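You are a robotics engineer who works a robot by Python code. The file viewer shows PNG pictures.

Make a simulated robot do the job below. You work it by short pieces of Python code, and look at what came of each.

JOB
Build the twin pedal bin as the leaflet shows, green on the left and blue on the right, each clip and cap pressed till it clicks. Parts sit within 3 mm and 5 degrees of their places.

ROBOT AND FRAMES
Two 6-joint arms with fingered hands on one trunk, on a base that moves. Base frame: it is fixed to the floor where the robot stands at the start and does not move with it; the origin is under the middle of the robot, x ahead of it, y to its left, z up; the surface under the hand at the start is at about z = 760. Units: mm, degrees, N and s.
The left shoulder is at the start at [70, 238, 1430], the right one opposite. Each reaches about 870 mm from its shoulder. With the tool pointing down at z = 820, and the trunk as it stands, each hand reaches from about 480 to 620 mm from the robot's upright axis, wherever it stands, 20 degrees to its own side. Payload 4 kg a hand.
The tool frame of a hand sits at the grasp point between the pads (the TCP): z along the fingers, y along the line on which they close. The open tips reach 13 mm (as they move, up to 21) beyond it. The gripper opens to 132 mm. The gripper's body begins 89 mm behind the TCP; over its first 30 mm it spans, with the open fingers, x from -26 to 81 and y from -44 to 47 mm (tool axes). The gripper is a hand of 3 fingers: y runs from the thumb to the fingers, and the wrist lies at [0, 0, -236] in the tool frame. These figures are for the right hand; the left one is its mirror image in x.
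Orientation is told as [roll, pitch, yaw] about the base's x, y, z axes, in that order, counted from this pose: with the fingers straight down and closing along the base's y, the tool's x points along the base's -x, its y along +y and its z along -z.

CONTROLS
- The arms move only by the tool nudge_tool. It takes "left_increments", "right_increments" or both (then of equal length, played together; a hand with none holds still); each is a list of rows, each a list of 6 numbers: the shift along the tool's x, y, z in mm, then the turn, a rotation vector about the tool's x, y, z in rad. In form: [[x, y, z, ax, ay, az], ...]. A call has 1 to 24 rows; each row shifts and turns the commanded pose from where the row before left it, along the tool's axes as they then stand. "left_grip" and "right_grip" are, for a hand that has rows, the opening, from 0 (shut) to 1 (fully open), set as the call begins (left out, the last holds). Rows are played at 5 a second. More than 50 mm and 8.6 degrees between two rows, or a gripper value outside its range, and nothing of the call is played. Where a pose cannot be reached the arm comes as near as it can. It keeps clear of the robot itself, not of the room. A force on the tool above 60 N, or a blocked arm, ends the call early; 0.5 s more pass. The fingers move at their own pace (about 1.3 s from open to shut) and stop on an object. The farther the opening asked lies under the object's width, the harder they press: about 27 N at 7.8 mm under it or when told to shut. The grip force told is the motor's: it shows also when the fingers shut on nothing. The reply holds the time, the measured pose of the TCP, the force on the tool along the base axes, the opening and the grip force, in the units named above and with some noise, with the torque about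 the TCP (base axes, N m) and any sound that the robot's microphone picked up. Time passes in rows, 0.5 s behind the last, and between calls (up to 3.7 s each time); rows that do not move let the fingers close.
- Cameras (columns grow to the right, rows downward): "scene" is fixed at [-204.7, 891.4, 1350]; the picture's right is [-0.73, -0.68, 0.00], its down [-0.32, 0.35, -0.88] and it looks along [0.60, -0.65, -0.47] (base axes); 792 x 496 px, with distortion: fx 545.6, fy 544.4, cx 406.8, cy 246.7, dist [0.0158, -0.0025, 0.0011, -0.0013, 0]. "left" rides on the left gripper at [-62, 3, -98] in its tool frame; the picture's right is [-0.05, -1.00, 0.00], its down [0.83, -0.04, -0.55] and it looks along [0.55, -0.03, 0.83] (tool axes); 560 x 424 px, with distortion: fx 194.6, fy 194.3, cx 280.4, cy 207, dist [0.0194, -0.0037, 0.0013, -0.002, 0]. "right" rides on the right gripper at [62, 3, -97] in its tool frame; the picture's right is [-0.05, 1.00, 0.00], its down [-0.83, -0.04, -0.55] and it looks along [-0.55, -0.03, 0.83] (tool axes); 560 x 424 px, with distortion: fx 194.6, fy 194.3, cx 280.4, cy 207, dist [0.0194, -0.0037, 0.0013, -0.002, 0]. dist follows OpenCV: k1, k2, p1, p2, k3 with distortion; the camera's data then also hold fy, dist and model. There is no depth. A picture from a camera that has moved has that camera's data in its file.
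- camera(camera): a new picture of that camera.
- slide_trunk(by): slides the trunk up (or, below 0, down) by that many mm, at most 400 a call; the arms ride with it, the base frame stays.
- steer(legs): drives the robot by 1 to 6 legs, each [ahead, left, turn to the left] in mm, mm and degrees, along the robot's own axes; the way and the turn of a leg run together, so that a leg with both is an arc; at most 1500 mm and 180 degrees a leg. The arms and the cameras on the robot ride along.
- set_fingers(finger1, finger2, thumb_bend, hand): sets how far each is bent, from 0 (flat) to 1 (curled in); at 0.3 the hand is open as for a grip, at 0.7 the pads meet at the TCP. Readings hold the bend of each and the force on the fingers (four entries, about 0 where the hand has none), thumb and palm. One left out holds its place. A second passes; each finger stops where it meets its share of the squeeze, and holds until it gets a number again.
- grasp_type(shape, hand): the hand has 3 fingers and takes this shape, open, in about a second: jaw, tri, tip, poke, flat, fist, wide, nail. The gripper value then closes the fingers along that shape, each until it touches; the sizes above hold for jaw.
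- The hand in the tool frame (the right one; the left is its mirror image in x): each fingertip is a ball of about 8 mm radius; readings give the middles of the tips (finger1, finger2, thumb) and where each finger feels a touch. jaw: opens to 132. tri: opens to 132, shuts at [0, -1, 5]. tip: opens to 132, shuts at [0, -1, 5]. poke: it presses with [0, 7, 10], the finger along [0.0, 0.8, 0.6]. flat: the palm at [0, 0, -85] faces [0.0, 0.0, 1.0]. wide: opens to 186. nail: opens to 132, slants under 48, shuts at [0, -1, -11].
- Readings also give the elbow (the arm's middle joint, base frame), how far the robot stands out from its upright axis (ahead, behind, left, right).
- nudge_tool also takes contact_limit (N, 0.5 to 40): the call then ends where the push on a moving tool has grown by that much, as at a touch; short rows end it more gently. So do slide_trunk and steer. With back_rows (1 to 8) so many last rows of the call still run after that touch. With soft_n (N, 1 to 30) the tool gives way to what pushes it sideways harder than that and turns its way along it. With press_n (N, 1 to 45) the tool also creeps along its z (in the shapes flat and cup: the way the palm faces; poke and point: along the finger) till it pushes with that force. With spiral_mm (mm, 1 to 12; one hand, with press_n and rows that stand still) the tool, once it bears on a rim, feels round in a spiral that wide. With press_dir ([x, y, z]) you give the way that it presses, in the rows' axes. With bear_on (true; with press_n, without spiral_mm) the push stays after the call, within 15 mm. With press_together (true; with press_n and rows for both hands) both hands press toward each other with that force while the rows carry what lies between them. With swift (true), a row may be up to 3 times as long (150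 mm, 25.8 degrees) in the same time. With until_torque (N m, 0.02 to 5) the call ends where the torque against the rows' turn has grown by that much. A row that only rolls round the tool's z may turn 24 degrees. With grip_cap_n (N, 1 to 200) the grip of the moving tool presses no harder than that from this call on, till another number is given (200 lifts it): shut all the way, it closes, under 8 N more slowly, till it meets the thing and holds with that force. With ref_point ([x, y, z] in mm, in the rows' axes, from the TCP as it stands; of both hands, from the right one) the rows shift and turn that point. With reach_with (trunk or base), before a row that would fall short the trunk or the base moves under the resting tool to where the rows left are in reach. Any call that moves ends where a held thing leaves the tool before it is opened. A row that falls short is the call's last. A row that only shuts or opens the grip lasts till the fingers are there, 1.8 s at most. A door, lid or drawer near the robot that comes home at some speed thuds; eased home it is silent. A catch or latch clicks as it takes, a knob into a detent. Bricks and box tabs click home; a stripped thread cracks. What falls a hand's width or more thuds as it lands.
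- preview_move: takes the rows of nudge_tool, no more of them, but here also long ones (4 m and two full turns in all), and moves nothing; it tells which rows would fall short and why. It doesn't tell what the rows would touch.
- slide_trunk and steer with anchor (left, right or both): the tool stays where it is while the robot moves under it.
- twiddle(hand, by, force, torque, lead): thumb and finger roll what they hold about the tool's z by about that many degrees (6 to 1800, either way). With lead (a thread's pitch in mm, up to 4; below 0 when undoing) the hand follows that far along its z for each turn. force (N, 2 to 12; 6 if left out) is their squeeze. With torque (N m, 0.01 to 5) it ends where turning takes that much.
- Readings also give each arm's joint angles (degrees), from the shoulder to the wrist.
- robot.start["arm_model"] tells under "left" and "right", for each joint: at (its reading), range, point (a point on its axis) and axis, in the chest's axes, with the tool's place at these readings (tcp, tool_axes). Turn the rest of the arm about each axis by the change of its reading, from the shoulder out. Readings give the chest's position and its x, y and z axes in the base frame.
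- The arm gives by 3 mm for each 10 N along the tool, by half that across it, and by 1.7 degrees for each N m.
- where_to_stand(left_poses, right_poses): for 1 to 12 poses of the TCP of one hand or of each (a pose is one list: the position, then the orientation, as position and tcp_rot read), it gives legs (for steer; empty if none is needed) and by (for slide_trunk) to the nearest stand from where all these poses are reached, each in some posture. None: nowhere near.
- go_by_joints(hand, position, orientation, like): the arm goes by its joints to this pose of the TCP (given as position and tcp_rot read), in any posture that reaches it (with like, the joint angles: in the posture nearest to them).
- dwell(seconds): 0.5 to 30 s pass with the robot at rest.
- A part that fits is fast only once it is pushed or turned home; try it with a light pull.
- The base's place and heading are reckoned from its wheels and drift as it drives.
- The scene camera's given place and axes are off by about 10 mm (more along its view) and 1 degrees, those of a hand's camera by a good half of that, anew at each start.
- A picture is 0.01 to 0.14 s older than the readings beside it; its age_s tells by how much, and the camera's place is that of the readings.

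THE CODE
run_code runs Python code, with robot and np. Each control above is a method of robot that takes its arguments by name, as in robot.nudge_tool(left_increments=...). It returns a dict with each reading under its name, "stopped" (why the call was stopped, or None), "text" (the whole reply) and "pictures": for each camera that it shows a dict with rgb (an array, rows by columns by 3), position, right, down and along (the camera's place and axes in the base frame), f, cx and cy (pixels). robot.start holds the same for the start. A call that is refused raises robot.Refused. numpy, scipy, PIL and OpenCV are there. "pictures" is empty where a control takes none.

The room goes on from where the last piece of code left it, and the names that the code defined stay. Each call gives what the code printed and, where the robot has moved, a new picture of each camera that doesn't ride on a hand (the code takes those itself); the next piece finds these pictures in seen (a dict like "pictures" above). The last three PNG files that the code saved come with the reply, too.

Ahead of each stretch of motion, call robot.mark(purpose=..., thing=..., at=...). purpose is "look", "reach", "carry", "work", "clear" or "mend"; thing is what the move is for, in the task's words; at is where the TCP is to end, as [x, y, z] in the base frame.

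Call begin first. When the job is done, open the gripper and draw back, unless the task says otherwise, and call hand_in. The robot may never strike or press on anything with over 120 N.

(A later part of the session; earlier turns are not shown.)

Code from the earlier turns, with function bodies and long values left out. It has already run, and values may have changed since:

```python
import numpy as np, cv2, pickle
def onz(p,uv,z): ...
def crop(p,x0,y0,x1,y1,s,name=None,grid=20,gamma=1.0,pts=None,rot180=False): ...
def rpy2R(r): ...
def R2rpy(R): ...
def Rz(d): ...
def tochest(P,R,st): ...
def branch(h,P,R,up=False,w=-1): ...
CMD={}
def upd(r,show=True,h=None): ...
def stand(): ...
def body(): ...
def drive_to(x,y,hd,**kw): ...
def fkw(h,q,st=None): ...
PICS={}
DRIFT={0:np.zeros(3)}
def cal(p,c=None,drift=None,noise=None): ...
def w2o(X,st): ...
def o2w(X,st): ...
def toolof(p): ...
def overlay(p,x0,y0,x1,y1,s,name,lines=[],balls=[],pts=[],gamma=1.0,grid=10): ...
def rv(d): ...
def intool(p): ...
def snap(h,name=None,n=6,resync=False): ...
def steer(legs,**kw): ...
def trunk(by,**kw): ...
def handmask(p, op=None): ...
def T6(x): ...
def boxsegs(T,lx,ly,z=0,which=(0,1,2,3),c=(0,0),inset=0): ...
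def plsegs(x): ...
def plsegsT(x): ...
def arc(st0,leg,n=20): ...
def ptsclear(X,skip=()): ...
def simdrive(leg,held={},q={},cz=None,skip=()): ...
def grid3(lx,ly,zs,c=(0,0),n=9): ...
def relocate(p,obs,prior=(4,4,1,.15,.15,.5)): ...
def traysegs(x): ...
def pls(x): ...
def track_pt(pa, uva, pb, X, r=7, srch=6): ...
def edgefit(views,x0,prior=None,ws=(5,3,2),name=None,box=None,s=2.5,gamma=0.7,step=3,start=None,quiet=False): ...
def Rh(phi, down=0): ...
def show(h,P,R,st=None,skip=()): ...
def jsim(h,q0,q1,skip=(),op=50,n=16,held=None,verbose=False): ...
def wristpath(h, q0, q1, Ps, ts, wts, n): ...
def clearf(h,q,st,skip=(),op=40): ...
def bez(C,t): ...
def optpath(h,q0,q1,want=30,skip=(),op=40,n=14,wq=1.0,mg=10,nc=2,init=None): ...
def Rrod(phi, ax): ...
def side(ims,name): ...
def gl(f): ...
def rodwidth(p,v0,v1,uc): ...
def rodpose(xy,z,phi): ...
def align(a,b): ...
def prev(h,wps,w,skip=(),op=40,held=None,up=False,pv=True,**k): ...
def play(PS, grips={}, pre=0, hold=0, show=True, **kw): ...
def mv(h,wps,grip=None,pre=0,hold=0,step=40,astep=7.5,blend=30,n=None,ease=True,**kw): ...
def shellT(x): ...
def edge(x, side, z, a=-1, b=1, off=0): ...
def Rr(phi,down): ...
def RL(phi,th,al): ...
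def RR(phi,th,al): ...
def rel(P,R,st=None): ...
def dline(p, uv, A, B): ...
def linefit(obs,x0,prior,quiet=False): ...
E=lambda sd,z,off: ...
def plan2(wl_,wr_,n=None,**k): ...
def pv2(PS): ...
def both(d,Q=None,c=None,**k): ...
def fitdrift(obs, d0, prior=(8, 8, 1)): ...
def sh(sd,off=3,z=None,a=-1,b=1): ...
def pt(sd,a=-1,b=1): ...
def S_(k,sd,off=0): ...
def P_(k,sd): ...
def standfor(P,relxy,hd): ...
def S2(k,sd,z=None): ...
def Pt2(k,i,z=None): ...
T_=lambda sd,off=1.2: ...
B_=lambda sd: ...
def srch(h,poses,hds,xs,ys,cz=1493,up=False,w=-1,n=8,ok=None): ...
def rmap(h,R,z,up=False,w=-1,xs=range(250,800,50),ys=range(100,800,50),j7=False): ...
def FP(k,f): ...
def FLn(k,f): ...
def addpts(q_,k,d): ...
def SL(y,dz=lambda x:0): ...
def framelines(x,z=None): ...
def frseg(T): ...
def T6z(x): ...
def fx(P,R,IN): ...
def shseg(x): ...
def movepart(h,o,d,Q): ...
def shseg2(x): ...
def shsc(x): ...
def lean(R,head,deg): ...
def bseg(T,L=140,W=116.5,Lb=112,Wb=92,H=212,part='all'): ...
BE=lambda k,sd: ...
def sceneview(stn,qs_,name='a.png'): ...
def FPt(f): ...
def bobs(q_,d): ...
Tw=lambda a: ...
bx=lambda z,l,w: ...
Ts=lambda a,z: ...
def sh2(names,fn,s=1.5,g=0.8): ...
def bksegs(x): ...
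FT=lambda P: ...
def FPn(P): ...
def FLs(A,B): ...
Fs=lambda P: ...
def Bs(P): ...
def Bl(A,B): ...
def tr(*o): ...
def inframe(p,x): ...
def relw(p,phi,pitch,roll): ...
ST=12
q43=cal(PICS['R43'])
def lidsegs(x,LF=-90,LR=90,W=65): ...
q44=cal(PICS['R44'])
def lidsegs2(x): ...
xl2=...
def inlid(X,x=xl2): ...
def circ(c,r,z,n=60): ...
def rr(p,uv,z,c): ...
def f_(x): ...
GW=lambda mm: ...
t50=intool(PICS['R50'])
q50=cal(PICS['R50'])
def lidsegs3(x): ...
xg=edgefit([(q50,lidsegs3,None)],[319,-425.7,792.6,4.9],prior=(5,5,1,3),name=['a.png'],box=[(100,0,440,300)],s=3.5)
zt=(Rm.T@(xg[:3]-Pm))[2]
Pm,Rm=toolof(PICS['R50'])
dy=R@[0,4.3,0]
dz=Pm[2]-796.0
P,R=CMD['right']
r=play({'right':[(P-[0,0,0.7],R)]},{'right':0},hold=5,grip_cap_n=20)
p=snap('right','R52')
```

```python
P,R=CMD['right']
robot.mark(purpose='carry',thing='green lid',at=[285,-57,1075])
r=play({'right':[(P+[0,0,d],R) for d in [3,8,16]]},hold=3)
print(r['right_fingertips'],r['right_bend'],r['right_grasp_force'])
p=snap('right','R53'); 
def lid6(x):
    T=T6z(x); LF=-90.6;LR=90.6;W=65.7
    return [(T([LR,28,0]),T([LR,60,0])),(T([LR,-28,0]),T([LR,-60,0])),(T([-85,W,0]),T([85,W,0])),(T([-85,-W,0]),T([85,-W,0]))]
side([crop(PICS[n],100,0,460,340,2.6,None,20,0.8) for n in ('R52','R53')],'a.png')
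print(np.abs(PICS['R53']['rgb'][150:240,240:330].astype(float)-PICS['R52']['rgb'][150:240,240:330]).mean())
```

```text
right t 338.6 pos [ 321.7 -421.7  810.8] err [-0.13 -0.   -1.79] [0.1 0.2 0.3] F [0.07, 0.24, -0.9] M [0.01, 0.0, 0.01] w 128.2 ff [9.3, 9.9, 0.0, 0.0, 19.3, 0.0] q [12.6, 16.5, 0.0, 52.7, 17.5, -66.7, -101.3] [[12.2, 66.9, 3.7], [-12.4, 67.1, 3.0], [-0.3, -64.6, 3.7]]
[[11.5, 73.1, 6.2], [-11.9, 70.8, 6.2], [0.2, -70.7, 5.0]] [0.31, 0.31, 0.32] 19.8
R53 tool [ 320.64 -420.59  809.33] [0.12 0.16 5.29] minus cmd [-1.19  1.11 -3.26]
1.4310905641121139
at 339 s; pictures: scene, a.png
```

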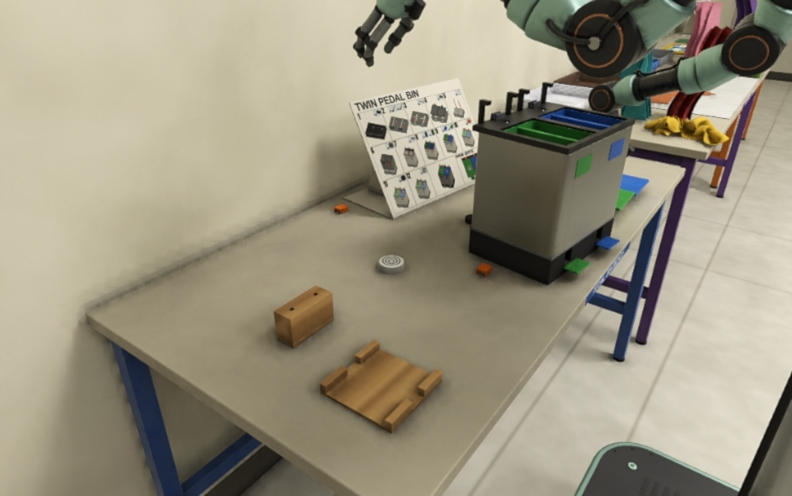

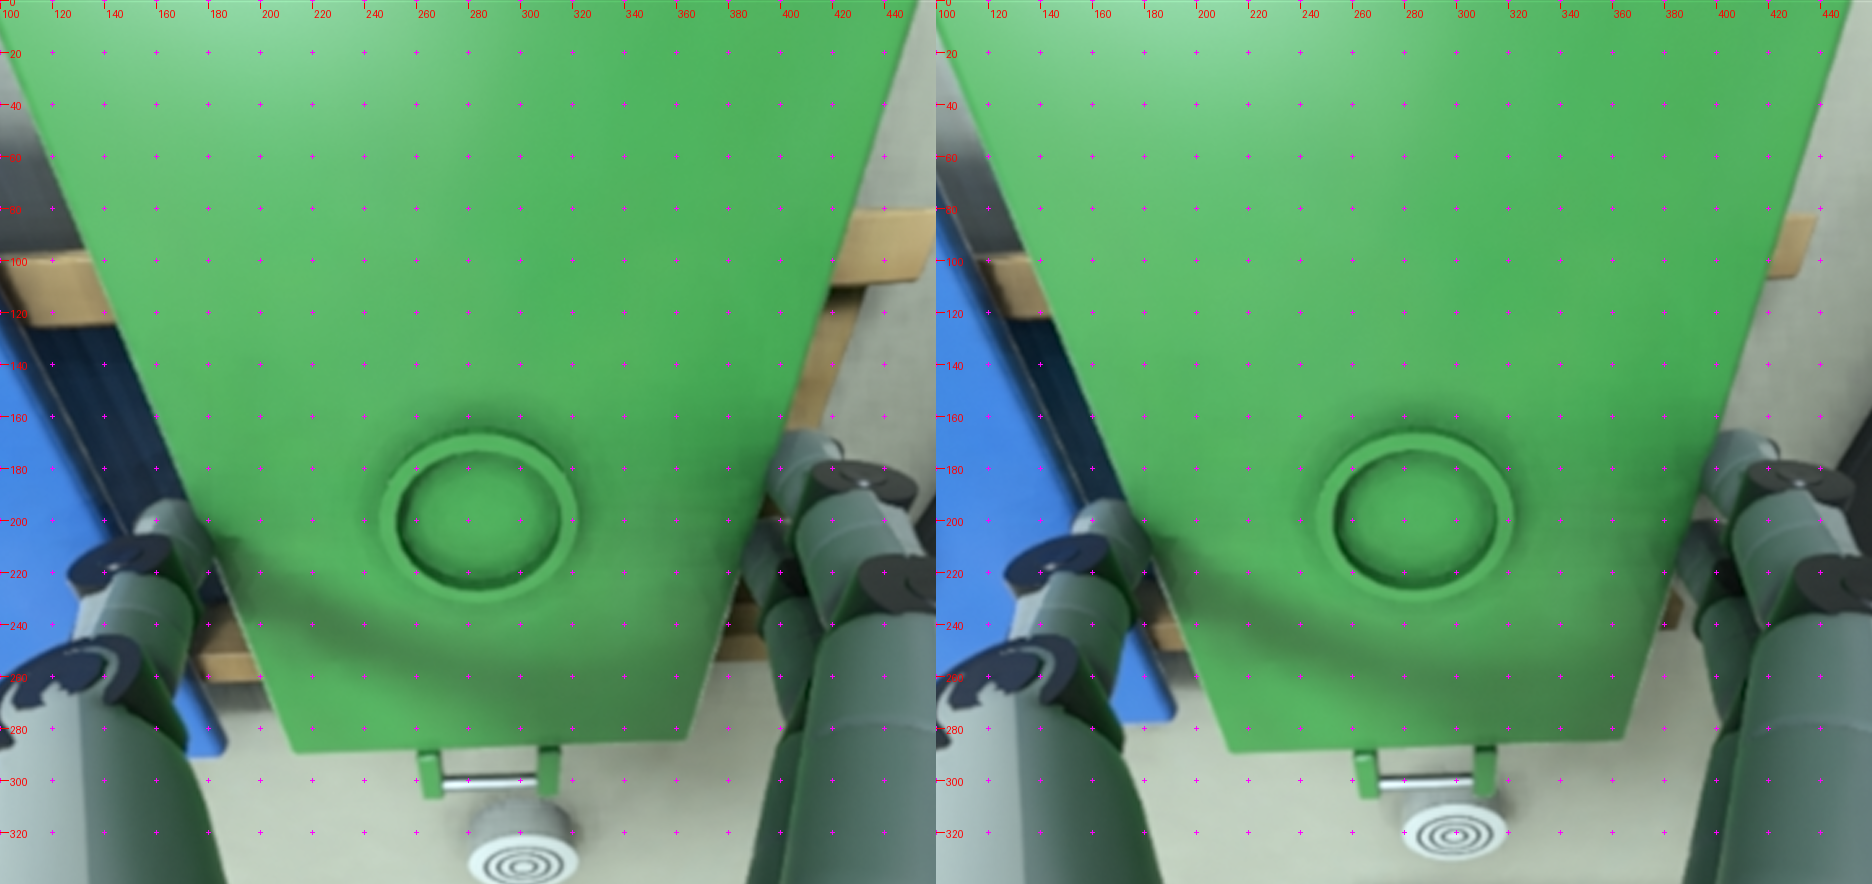

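```python
P,R=CMD['right']; st=stand()
HL=np.array([[x,y,z] for x in (95,40,0,-45,-86) for y in (-65,0,66) for z in (3,9)]+[[-111,y,z] for y in (-24,0,25) for z in (0,9)],float)
Pn,Rn=rel((390,-440,1077),rpy2R([0,0,-12.6-0.3]))
W=[(P+[0,0,45],R),(Pn,Rn)]
prev('right',W,-1,op=135,held=HL,step=42)
qn=branch('right',*tochest(Pn,Rn,st),False,-1)
tg=w2o(FT([-10+4-30,70,0]),ST); s=standfor(tg,(390,-440),12-DRIFT[ST][2]); leg=drive_to(*s); print(tg,s,leg)
simdrive(leg,held={'right':HL},q={'right':qn})
for s_ in arc(st,leg)[::3]:
    X=o2w(fkw('right',qn,s_)[0],ST); print(X.round(),end=' ')
```

```text
[ 322. -422.  832.] [  10.   18.    0.   59.   18.  -71. -100.] 37 (38, 'lids', 'dist') (23, 'lids')
[ 319. -425.  871.] [  7.  20.   0.  70.  20. -78. -96.] 37 (61, 'bin', 'dist') (62, 'lids')
[ 312. -434.  909.] [  3.  24.   0.  80.  24. -84. -91.] 31 (70, 'bin', 'dist') (96, 'bin')
[ 304. -443.  946.] [  1.  29.   0.  88.  29. -89. -86.] 26 (79, 'bin', 'dist') (108, 'bin')
[ 297. -451.  983.] [ -1.  34.   0.  95.  34. -93. -80.] 22 (87, 'bin', 'dist') (115, 'bin')
[ 289. -460. 1021.] [ -3.  41.   0. 101.  41. -95. -73.] 20 (96, 'bin', 'dist') (120, 'bin')
[ 282. -469. 1058.] [ -5.  49.   0. 106.  50. -96. -66.] 19 (109, 'bin', 'dist') (126, 'bin')
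[ 278. -473. 1077.] [ -6.  54.   0. 109.  54. -95. -62.] 20 (119, 'bin', 'dist') (131, 'bin')
8 every row is in reach
right fingertips at the last pose, as now bent (base frame): [[276.0, -399.0, 1068.0], [300.0, -404.0, 1068.0], [268.0, -544.0, 1070.0]]
[274.66 -76.03   0.  ] (np.float64(-186.7735292773014), np.float64(288.3586523149679), np.float64(10.15)) [7.569213574702862, 358.1469275686716, 5.349999999999994]
{'left': (174, 'posts', 'dist'), 'right': (38, 'bin', 'dist'), 'right_held': (9, 'posts')}
[ 298. -454. 1077.] [ 297. -391. 1077.] [ 296. -328. 1077.] [ 295. -266. 1077.] [ 292. -203. 1077.] [ 288. -140. 1077.] [ 283.  -78. 1077.]
at 339 s; pictures: scene
```

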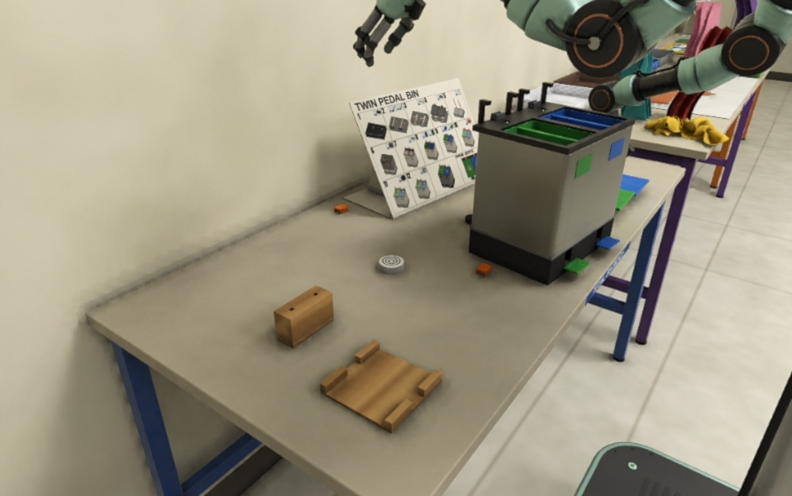

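```python
Pn,Rn=rel((365,-440,1077),rpy2R([0,0,-12.9]))
W=[(P+[0,0,45],R),(Pn,Rn)]
prev('right',W,-1,op=135,held=HL,step=42)
qn=branch('right',*tochest(Pn,Rn,st),False,-1)
tg=w2o(FT([-10+4-40,70,0]),ST); s=standfor(tg,(365,-440),12-DRIFT[ST][2]); leg=drive_to(*s); print(tg,s,leg)
simdrive(leg,held={'right':HL},q={'right':qn})
for s_ in arc(st,leg)[::3]:
    X=o2w(fkw('right',qn,s_)[0],ST); print(X.round(),end=' ')
c=np.array(s[:2])+(Rz(s[2])@[235,200,0])[:2]; print('base corner',o2w([*c,0],ST))
```

```text
[ 322. -422.  833.] [  10.   18.    0.   59.   18.  -71. -100.] 37 (38, 'lids', 'dist') (23, 'lids')
[ 317. -426.  872.] [  6.  20.   0.  71.  21. -78. -96.] 37 (61, 'bin', 'dist') (63, 'lids')
[ 306. -434.  910.] [  2.  25.   0.  81.  25. -84. -91.] 31 (70, 'bin', 'dist') (96, 'bin')
[ 294. -444.  947.] [ -1.  30.   0.  90.  30. -89. -85.] 26 (80, 'bin', 'dist') (109, 'bin')
[ 282. -453.  984.] [ -5.  36.   0.  98.  36. -92. -78.] 23 (89, 'bin', 'dist') (117, 'bin')
[ 270. -462. 1021.] [ -8.  45.   0. 105.  44. -93. -70.] 22 (98, 'bin', 'dist') (125, 'bin')
[ 259. -471. 1058.] [-12.  56.   0. 110.  54. -90. -61.] 25 (111, 'bin', 'dist') (133, 'bin')
[ 253. -476. 1077.] [-15.  64.   0. 113.  61. -86. -56.] 29 (121, 'bin', 'dist') (139, 'bin')
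8 every row is in reach
right fingertips at the last pose, as now bent (base frame): [[251.0, -402.0, 1068.0], [275.0, -406.0, 1068.0], [243.0, -546.0, 1070.0]]
[264.67 -75.6    0.  ] (np.float64(-172.15564412033126), np.float64(293.19177269090096), np.float64(10.15)) [22.697124971424056, 361.03833201379086, 5.349999999999994]
{'left': (174, 'posts', 'dist'), 'right': (38, 'bin', 'dist'), 'right_held': (23, 'bin')}
[ 273. -457. 1077.] [ 275. -394. 1077.] [ 276. -331. 1077.] [ 277. -267. 1077.] [ 276. -204. 1077.] [ 275. -141. 1077.] [ 273.  -78. 1077.] base corner [ 11.41 542.16   0.  ]
at 339 s; pictures: scene
```

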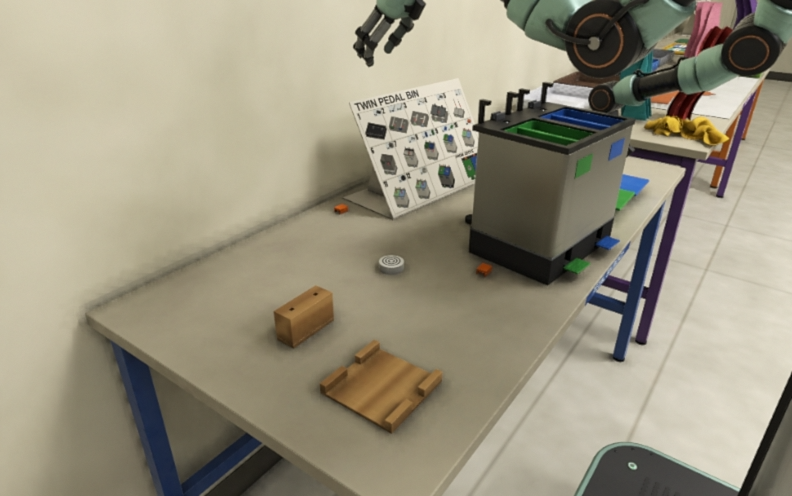

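```python
r=mv('right',W,step=38)
assert not r['stopped'] and r['right_grasp_force']>15 and r['right_gripper_width']>125
p=snap('right','R54'); dd=np.abs(PICS['R54']['rgb'][150:240,240:330].astype(float)-PICS['R53']['rgb'][150:240,240:330]).mean(); print('diff',dd)
crop(p,0,0,560,424,2,'b.png',gamma=0.7)
assert abs(r['right_touch'][2][2]-3.5)<2.5
r=steer([[float(v) for v in leg]]); ST=13; DRIFT[13]=DRIFT[12].copy()
r=upd(robot.dwell(seconds=0.8),False); print(stand())
p=snap('right','R55'); crop(p,0,0,560,424,2.4,'a.png',gamma=0.6); p=snap('scene','S23'); crop(p,450,50,650,180,6,'c.png',10,gamma=0.6)
```

```text
right t 340.9 pos [ 252.9 -476.9 1077.4] err [ 0.06 -1.39  0.4 ] [-0.   0.4 -0.1] F [0.5, -0.7, -1.6] M [0.02, 0.01, -0.01] w 128.1 ff [9.1, 9.6, 0.0, 0.1, 18.7, 0.0] q [-14.2, 63.3, 0.0, 113.2, 60.2, -87.2, -56.4] [[10.7, 66.5, 2.2], [-12.3, 67.3, 3.0], [-0.7, -64.9, 3.9]]
R54 tool [ 253.01 -475.64 1075.59] [-0.07  0.29 -8.26] minus cmd [ 0.17 -0.12 -1.41]
diff 15.751124824841082
time: 343.7 | left_position: [503.9, 543.1, 1186.9] | left_tcp_rot: [-8.8, -35.2, 11.3] | left_force: [0.8, 0.7, 0.5] | left_moment: [-0.04, -0.02, -0.01] | left_gripper_width: 44.9 | left_grasp_force: 0.0 | left_finger forces: [0.1, 0.0, 0.1, 0.0, 0.1, 0.0] | left_fingertips: [[-12.2, 29.7, 5.1], [12.4, 29.7, 5.3], [0.0, -31.8, 3.6]] | left_joint angles: [36.6, -9.2, 0.0, 81.3, -1.4, -82.4, 91.7] | right_position: [265.0, -86.5, 1076.6] | right_tcp_rot: [-0.1, 0.2, -2.8] | right_force: [0.3, -0.2, -0.6] | right_moment: [-0.01, 0.01, -0.01] | right_gripper_width: 128.1 | right_grasp_force: 20.7 | right_finger forces: [9.0, 9.6, 0.0, 0.0, 18.7, 0.0] | right_fingertips: [[11.5, 73.1, 6.2], [-11.9, 70.8, 6.2], [0.2, -70.7, 5.0]] | right_touch: [[12.2, 67.5, 3.1], [-11.7, 67.2, 2.8], [0.2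, -65.3, 3.1]] | right_joint angles: [-14.2, 63.1, 0.0, 113.2, 60.0, -87.1, -56.7] | robot x, y, heading: [-173.8, 275.9, 9.9] | chest position: [-170.3, 282.1, 1492.8]
   left meas-cmd [-4.86 10.2  -1.03] [ 0.01 -0.11 -0.07]
   right meas-cmd [ 3.59  8.29 -0.4 ] [-0.09  0.2   0.2 ]
(-173.8, 275.9, 9.9, 1492.3)
R55 tool [ 264.94  -87.27 1075.06] [-0.07  0.13 -2.82] minus cmd [ 3.53  7.53 -1.94]
at 344 s; pictures: scene, b.png, a.png, c.png
```

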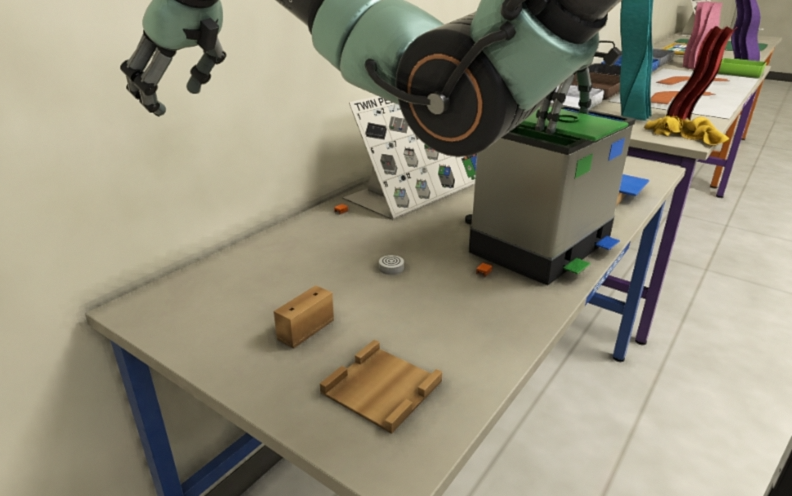

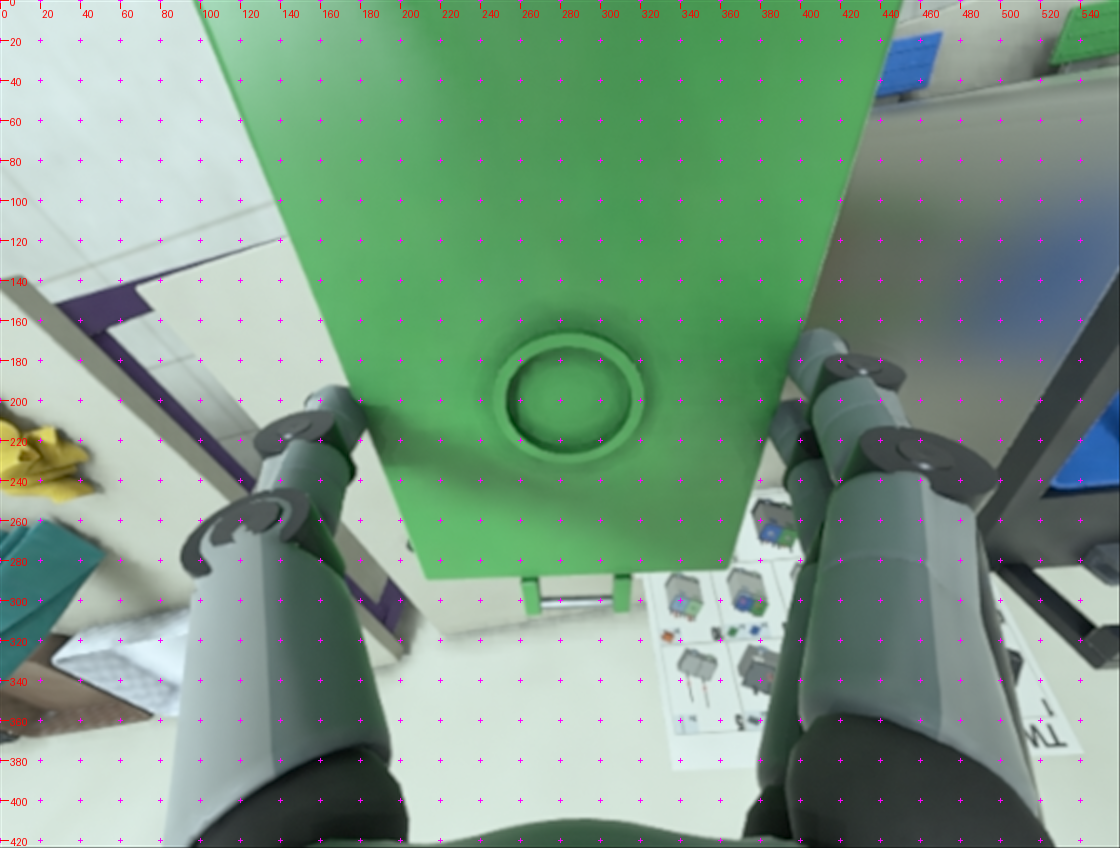

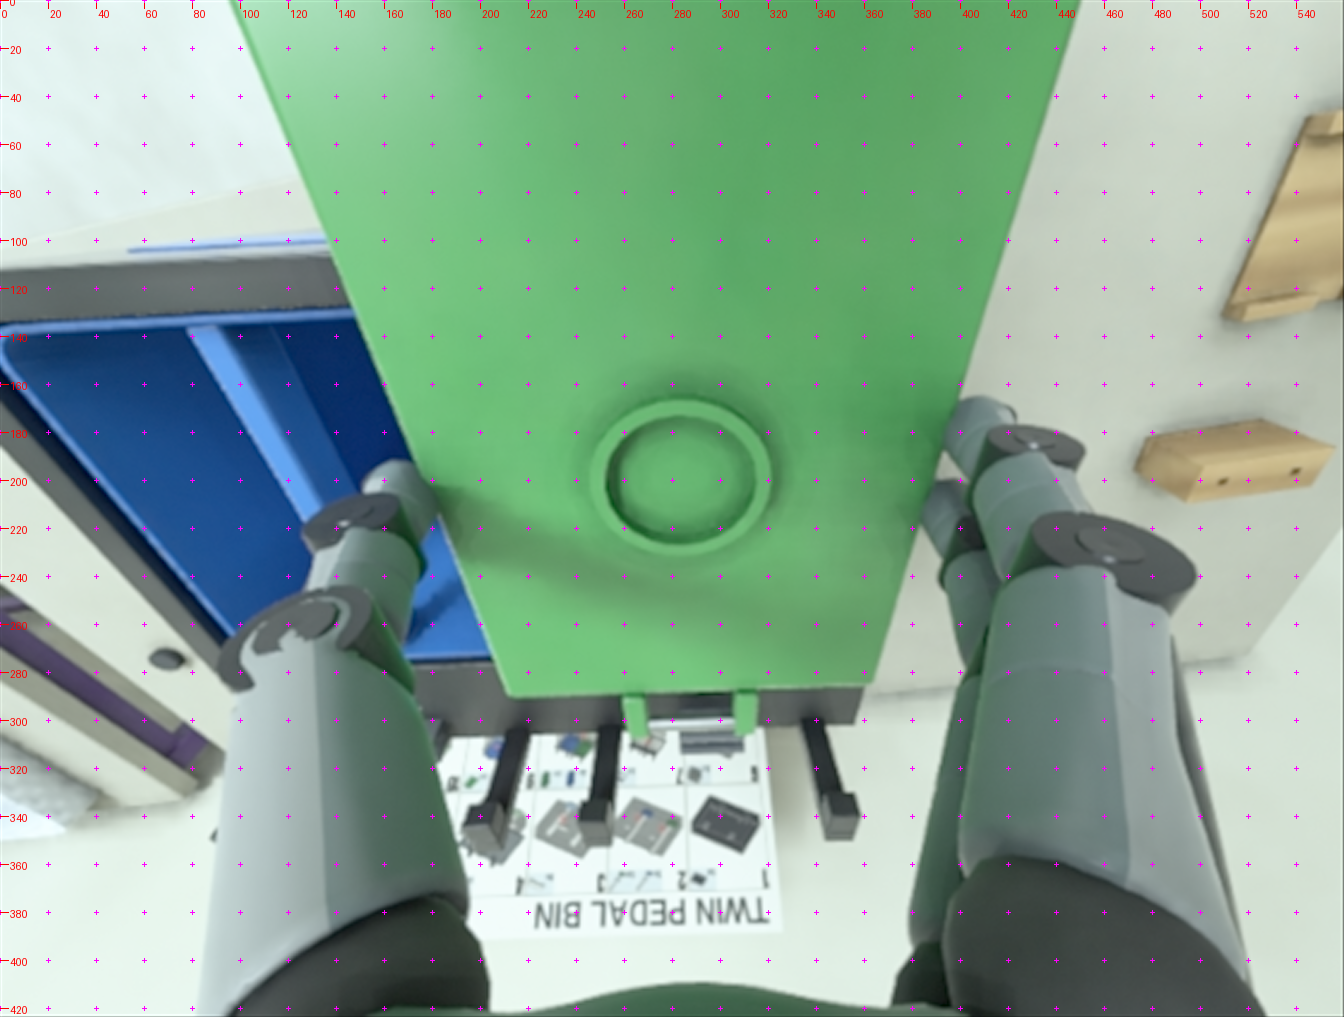

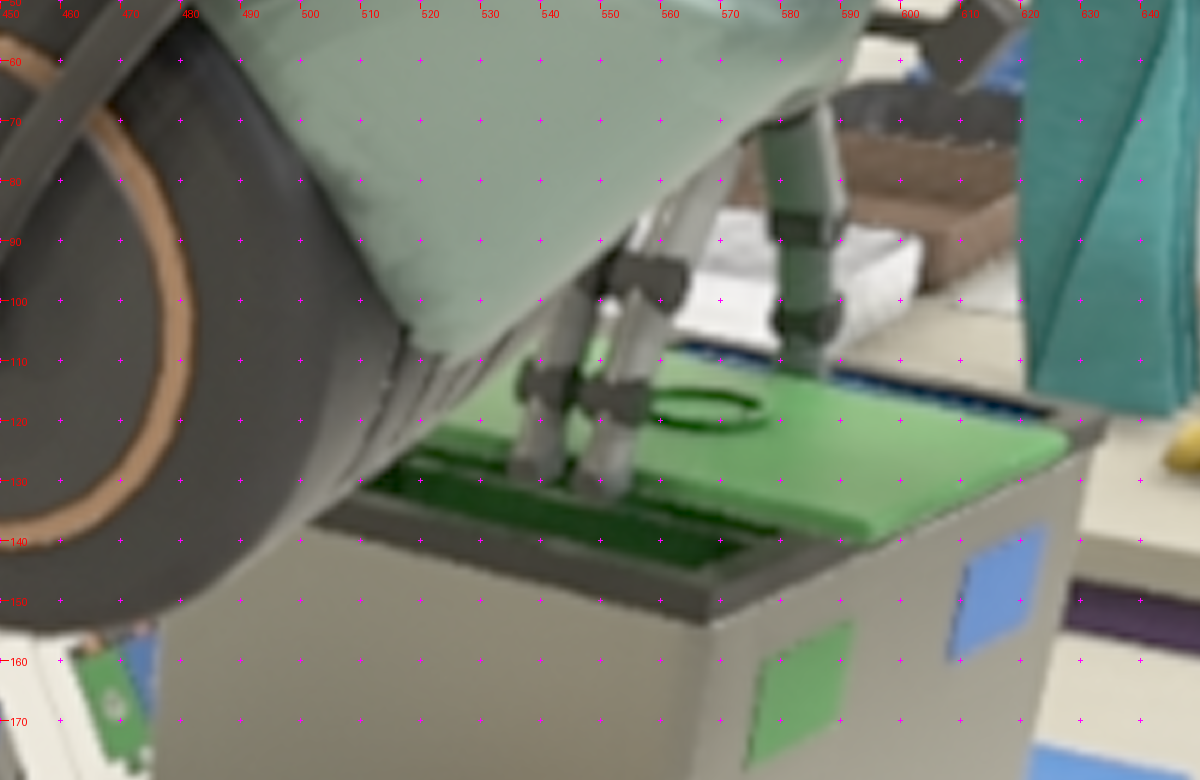

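```python
q55=cal(PICS['R55'])
def frs2(x,side_=-1):
    T=lambda P:Rz(x[2])@np.array(P,float)+[x[0],x[1],x[3]]
    S=[([-100,-125,0],[-100,-15,0]),([-88,-140,0],[30,-140,0]),([-80,-128.6,0],[30,-128.6,0]),([55,-60,0],[55,-25,0]),([109.8,-12,0],[109.8,12,0]),([109.8,30,0],[109.8,38,0]),([109.8,-50,0],[109.8,-32,0]),([109.8,97,0],[109.8,108,0]),([109.8,128,0],[109.8,138,0]),([82,140,0],[106,140,0])]
    return [(T(a),T(b)) for a,b in S]
o55=[(q55,FLs([-100,-125,0],[-100,-15,0]),[(10,111.7),(130,105.7)]),(q55,FPn([109.8,140,0]),[(355.5,301.5)]),(q55,FLs([109.8,-50,0],[109.8,12,0]),[(197,305.5),(235,304.5)]),(q55,FLs([55,-60,0],[55,-25,0]),[(185,276.3)]),(q55,FLs([-88,-140,0],[30,-140,0]),[(0,186),(85,272)])]
xf0=linefit(o55,[310,-147,-2.5,1044.5],(20,20,2,2))
xf55=edgefit([(q55,frs2,None)],xf0,prior=(5,5,1,2),ws=(2.5,2),name=['a.png'],box=[(0,90,380,360)],s=3.6,gamma=0.55)
t52=intool(PICS['R52']); q52=cal(PICS['R52'])
def lid4(x):
    T=lambda P:Rz(x[3])@np.array(P,float)+x[:3]; LR=90.6;W=65.7
    return [(T([LR,28,0]),T([LR,60,0])),(T([LR,-28,0]),T([LR,-60,0])),(T([-70,W,0]),T([-25,W,0])),(T([-70,-W,0]),T([-15,-W,0])),(T([30,W,0]),T([85,W,0])),(T([30,-W,0]),T([85,-W,0]))]
x52=edgefit([(q52,lid4,None)],[319,-421,792,5.3],prior=(5,5,2,3),name=['b.png'],box=[(90,0,460,320)],s=3)
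Pm,Rm=toolof(PICS['R52']); print('lid in tool',Rm.T@(x52[:3]-Pm),R2rpy(Rm))
crop(q55,230,275,370,360,9,'c.png',5,0.55)
```

```text
fit [ 307.24 -151.52   -2.85 1044.73] +- [0.23 0.48 0.17 0.28] res [-0.1, -0.1, 0.1, -0.5, -0.4, -0.0, 0.4, 0.6, -2.1]
fit [ 307.45 -150.84   -3.15 1045.57] +- [0.12 0.17 0.09 0.11] [(0, 0, 37, 0.1, 0.3), (0, 1, 30, -0.0, 0.0), (0, 2, 36, 0.1, 0.1), (0, 3, 2, 2.3, 2.3), (0, 4, 7, -0.2, 0.2), (0, 5, 3, -1.2, 1.2), (0, 6, 6, -0.5, 0.5), (0, 7, 4, 0.0, 0.0), (0, 8, 3, 0.3, 0.3), (0, 9, 5, -0.1, 0.1)]
fit [ 318.22 -421.54  791.41    5.24] +- [0.23 0.09 0.09 0.09] [(0, 0, 13, 0.2, 0.2), (0, 1, 12, 0.2, 0.2), (0, 2, 36, -0.0, 0.1), (0, 3, 40, 0.1, 0.3), (0, 4, 17, 0.1, 0.5), (0, 5, 17, -0.6, 0.7)]
lid in tool [4.29 1.05 3.81] [-0.02  0.08  5.3 ]
at 344 s; pictures: a.png, b.png, c.png
```

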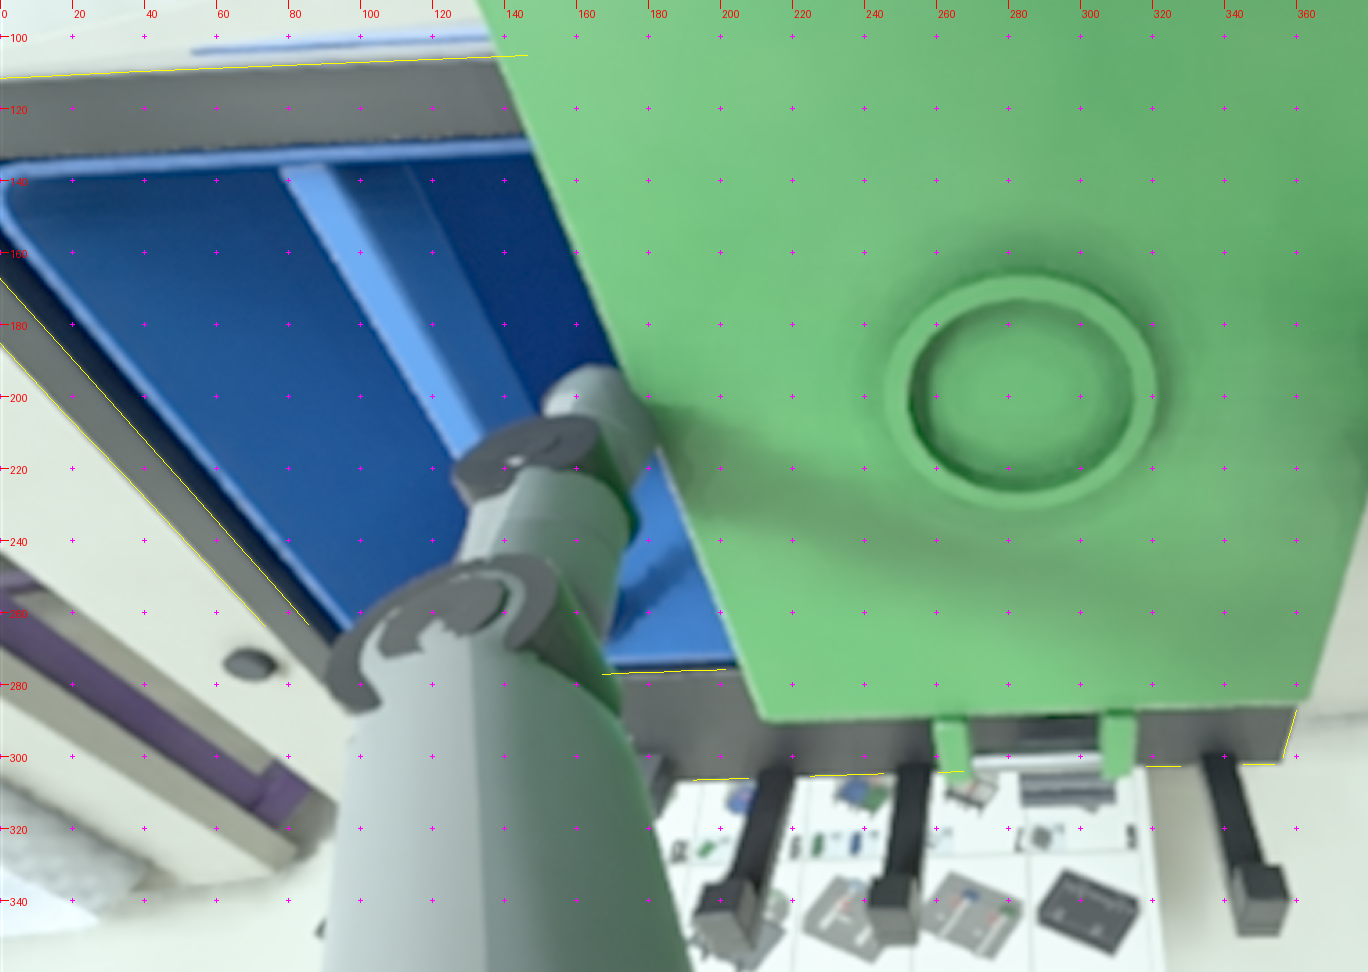

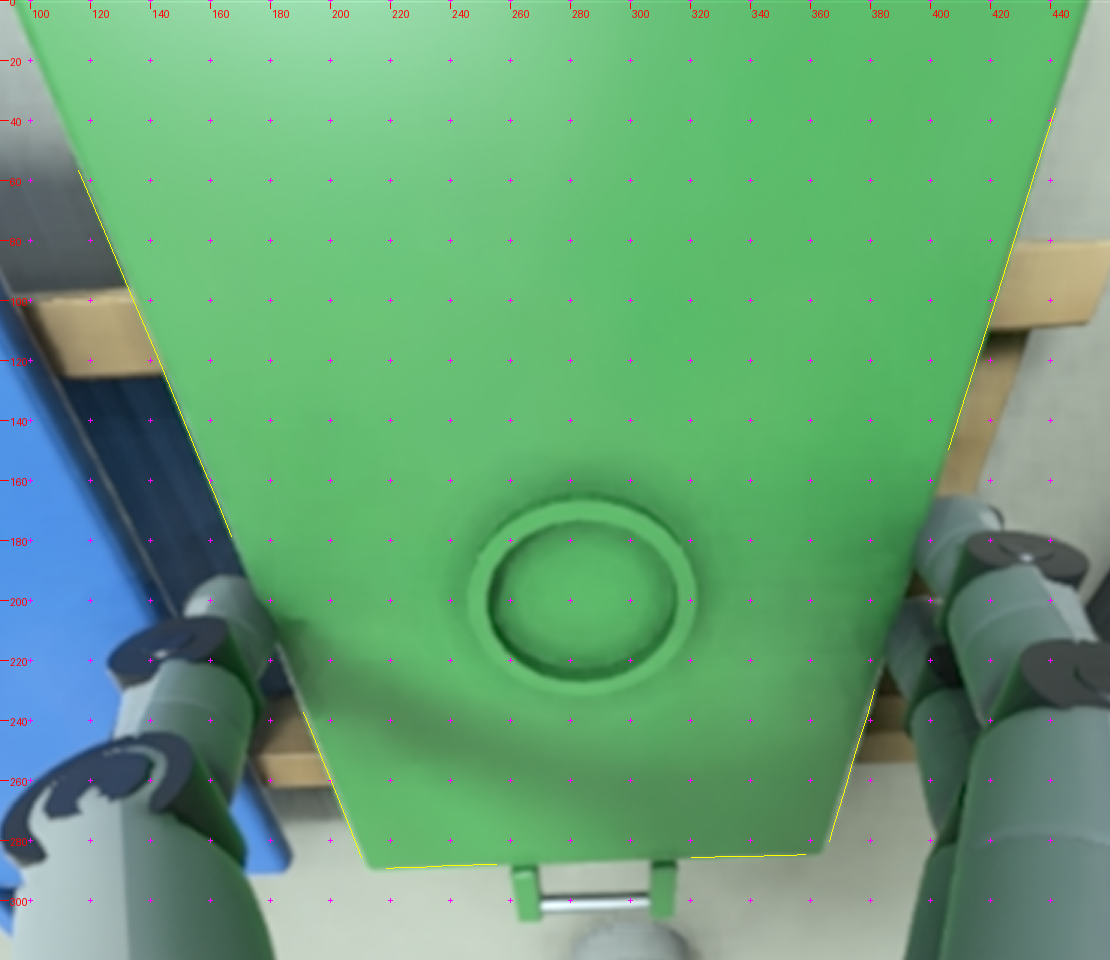

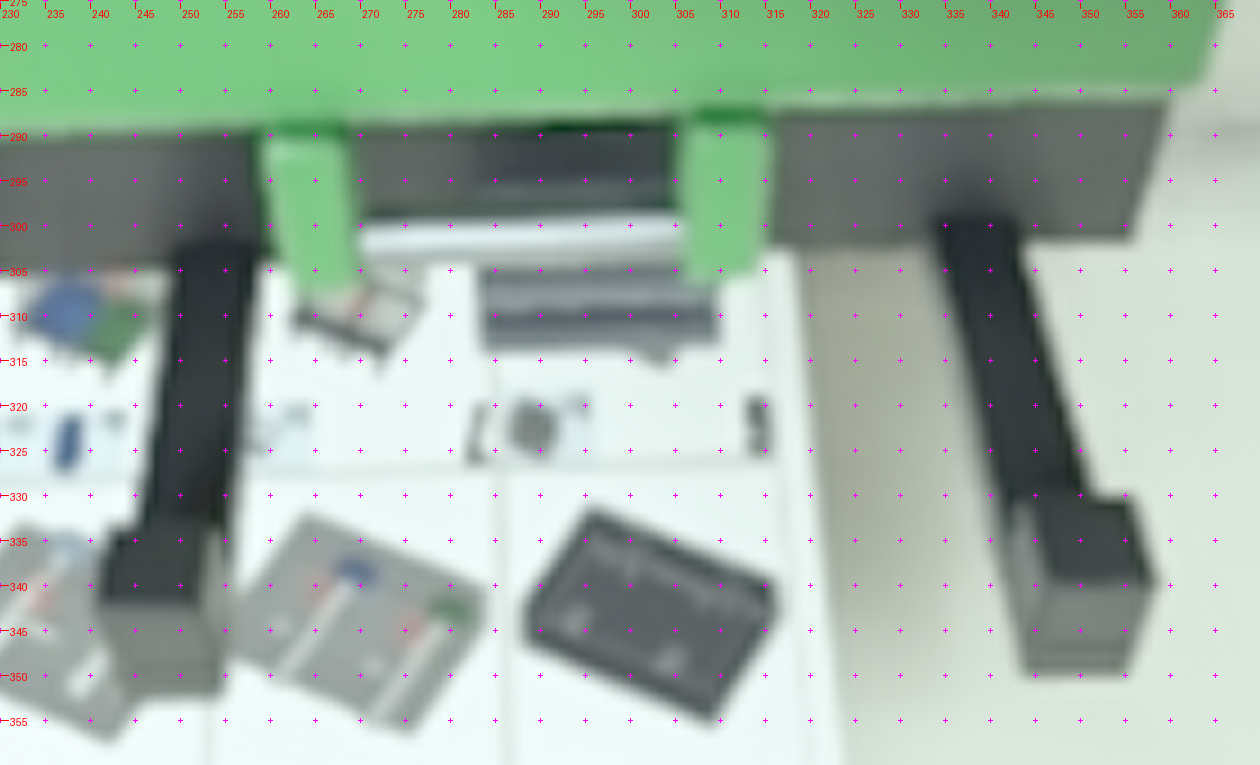

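```python
q48=cal(PICS['R48'])
def Lp(P): return lambda x:Rz(xl2[3])@np.array(P(x),float)+xl2[:3]
ob=[(q44,lambda x:(Lp(lambda x:(x[0],-16,x[1]))(x),Lp(lambda x:(x[0],16,x[1]))(x)),[(288,268.05)]),(q43,lambda x:(Lp(lambda x:(x[0],-16,x[1]))(x),Lp(lambda x:(x[0],16,x[1]))(x)),[(303,183.3)]),(q48,lambda x:(Lp(lambda x:(x[0],-16,x[1]))(x),Lp(lambda x:(x[0],16,x[1]))(x)),[(290,309.0)])]
linefit(ob,[110,0],(10,10))
LIN=np.array([4.29,1.05,3.8])
def lidpose(n): Pm,Rm=toolof(PICS[n]); return Pm+Rm@LIN, R2rpy(Rm)[2]-0.06
c,yw=lidpose('R55'); xfm=(np.array(xf0)+xf55)/2; print(c,yw,xfm,FPn([-10,70,0])(xfm))
print('bearing',[ (Rz(-xfm[2])@(onz(q55,u,xfm[3]+12.5)-[xfm[0],xfm[1],xfm[3]])).round(1).tolist() for u in [(283.6,313.8),(309.8,313)]])
print('arms',[ (Rz(-yw)@(onz(q55,u,c[2]+0.5)-c)).round(1).tolist() for u in [(269.8,302),(306,301)]])
```

```text
fit [110.07   0.05] +- [1.71 1.17] res [0.6, -0.4, -0.3]
[ 260.7   -86.01 1071.27] -2.8803873424568325 [ 307.35 -151.18   -3.   1045.15] [ 301.02  -80.76 1045.15]
bearing [[108.7, 56.6, 12.5], [108.4, 85.6, 12.5]]
arms [[111.3, -17.3, 0.5], [111.4, 15.9, 0.5]]
at 344 s; pictures: none, as the robot has not moved
```

```python
tgt=FPn([-10,71.5,0])(xfm); d=np.array([tgt[0]-c[0],tgt[1]-c[1],-2.0])
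P1,R1=movepart('right',c,d,rv([0.07,-0.13,0]))
robot.mark(purpose='carry',thing='green lid',at=list(map(float,toolof(PICS['R55'])[0]+d-[0,0,18])))
r=mv('right',[(P1,R1)],step=14,hold=2,contact_limit=3)
p=snap('right','R56'); q56=cal(p); crop(p,230,265,370,350,9,'a.png',5,0.55); crop(p,0,0,560,424,2,'b.png',gamma=0.6)
```

```text
right t 346.7 pos [ 305.6  -80.9 1074.9] err [ 3.8   7.14 -0.11] [-0.1  0.3  0.3] F [0.46, -0.08, -0.73] M [0.0, -0.02, 0.01] w 128.1 ff [9.1, 8.9, 0.1, 0.1, 18.1, 0.0] q [-1.4, 49.2, 0.0, 105.8, 50.0, -99.0, -65.3] [[11.4, 66.1, 3.4], [-12.7, 65.4, 3.0], [0.4, -65.9, 4.7]]
R56 tool [ 304.43  -80.27 1074.95] [-0.    0.14 -2.84] minus cmd [ 2.62  7.78 -0.06]
at 347 s; pictures: scene, a.png, b.png
```

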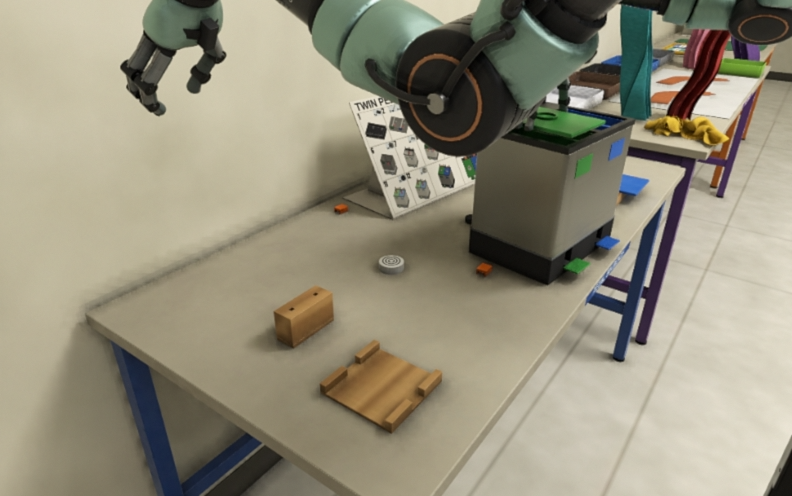

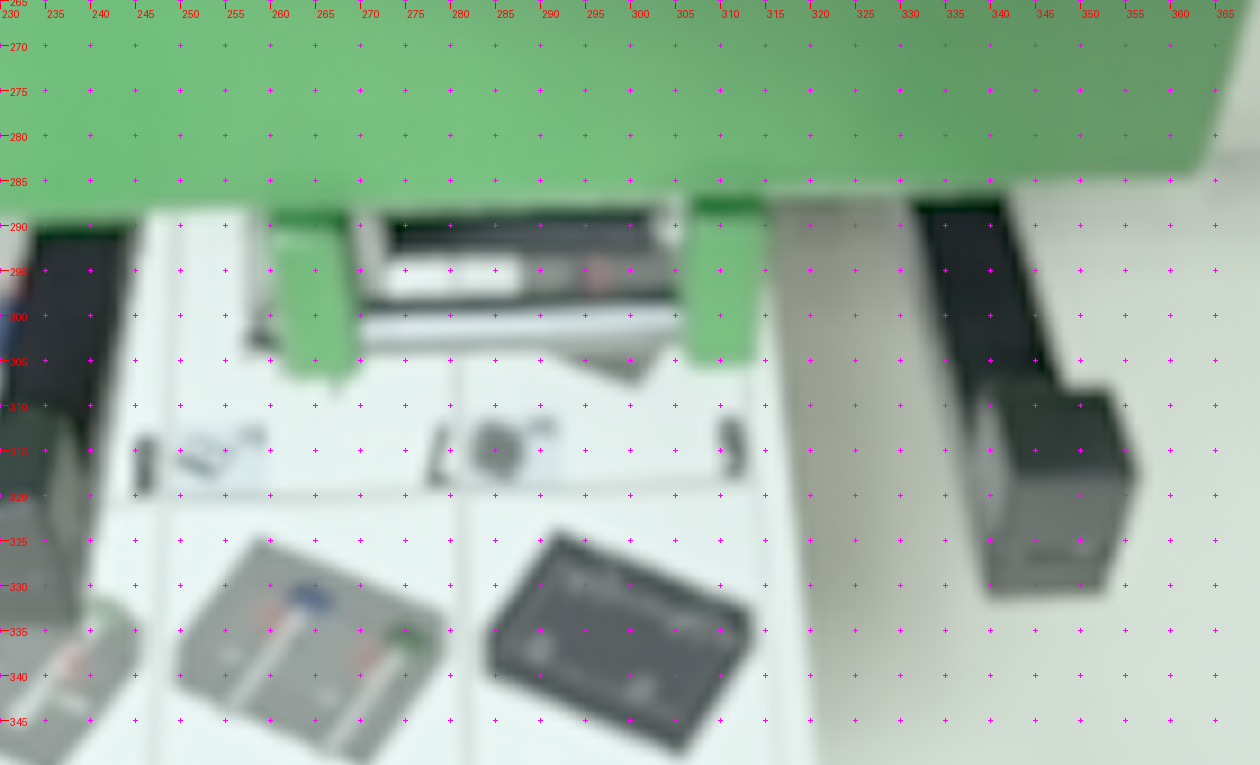

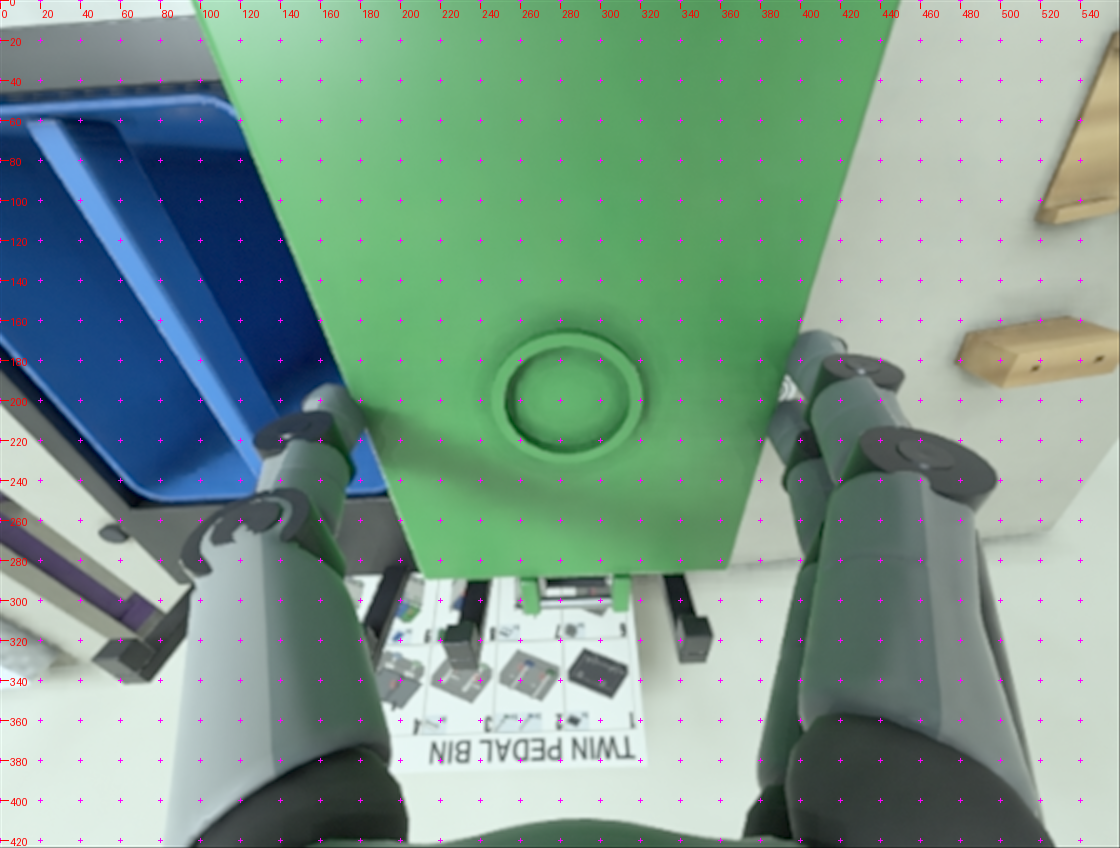

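```python
def frs3(x):
    T=lambda P:Rz(x[2])@np.array(P,float)+[x[0],x[1],x[3]]
    S=[([-100,-60,0],[-100,-15,0]),([0,-140,0],[75,-140,0]),([0,-128.6,0],[48,-128.6,0]),([55,-122,0],[55,-98,0]),([109.8,-48,0],[109.8,-32,0]),([107.2,58,12.5],[107.2,82,12.5])]
    return [(T(a),T(b)) for a,b in S]
xf56=edgefit([(q56,frs3,None)],xfm,prior=(5,5,0.3,1),ws=(2.5,2),name=['a.png'],box=[(0,0,380,360)],s=3,gamma=0.55)
c,yw=lidpose('R56'); infr=lambda X,x:Rz(-x[2])@(np.array(X)-[x[0],x[1],x[3]])
print('lid in frame',infr(c,xf56),yw-xf56[2])
print('bearing',[infr(onz(q56,u,xf56[3]+12.5),xf56).round(1).tolist() for u in [(272.5,293.3),(302.5,292.6)]])
print('arms',[infr(onz(q56,u,c[2]+0.3),xf56).round(1).tolist() for u in [(269.9,301.5),(306,300.6)]])
```

```text
fit [ 306.54 -149.3    -3.14 1047.28] +- [0.1  0.25 0.11 0.13] [(0, 0, 17, 0.0, 0.1), (0, 1, 27, -0.0, 0.0), (0, 2, 20, 0.1, 0.1), (0, 3, 5, 0.0, 0.0), (0, 4, 5, -0.1, 0.1), (0, 5, 8, -0.1, 0.1)]
lid in frame [-10.2   69.85  23.88] 0.23787388484940752
bearing [[106.3, 54.8, 12.5], [106.6, 84.2, 12.5]]
arms [[100.7, 53.2, 24.2], [100.9, 86.2, 24.2]]
at 347 s; pictures: a.png
```

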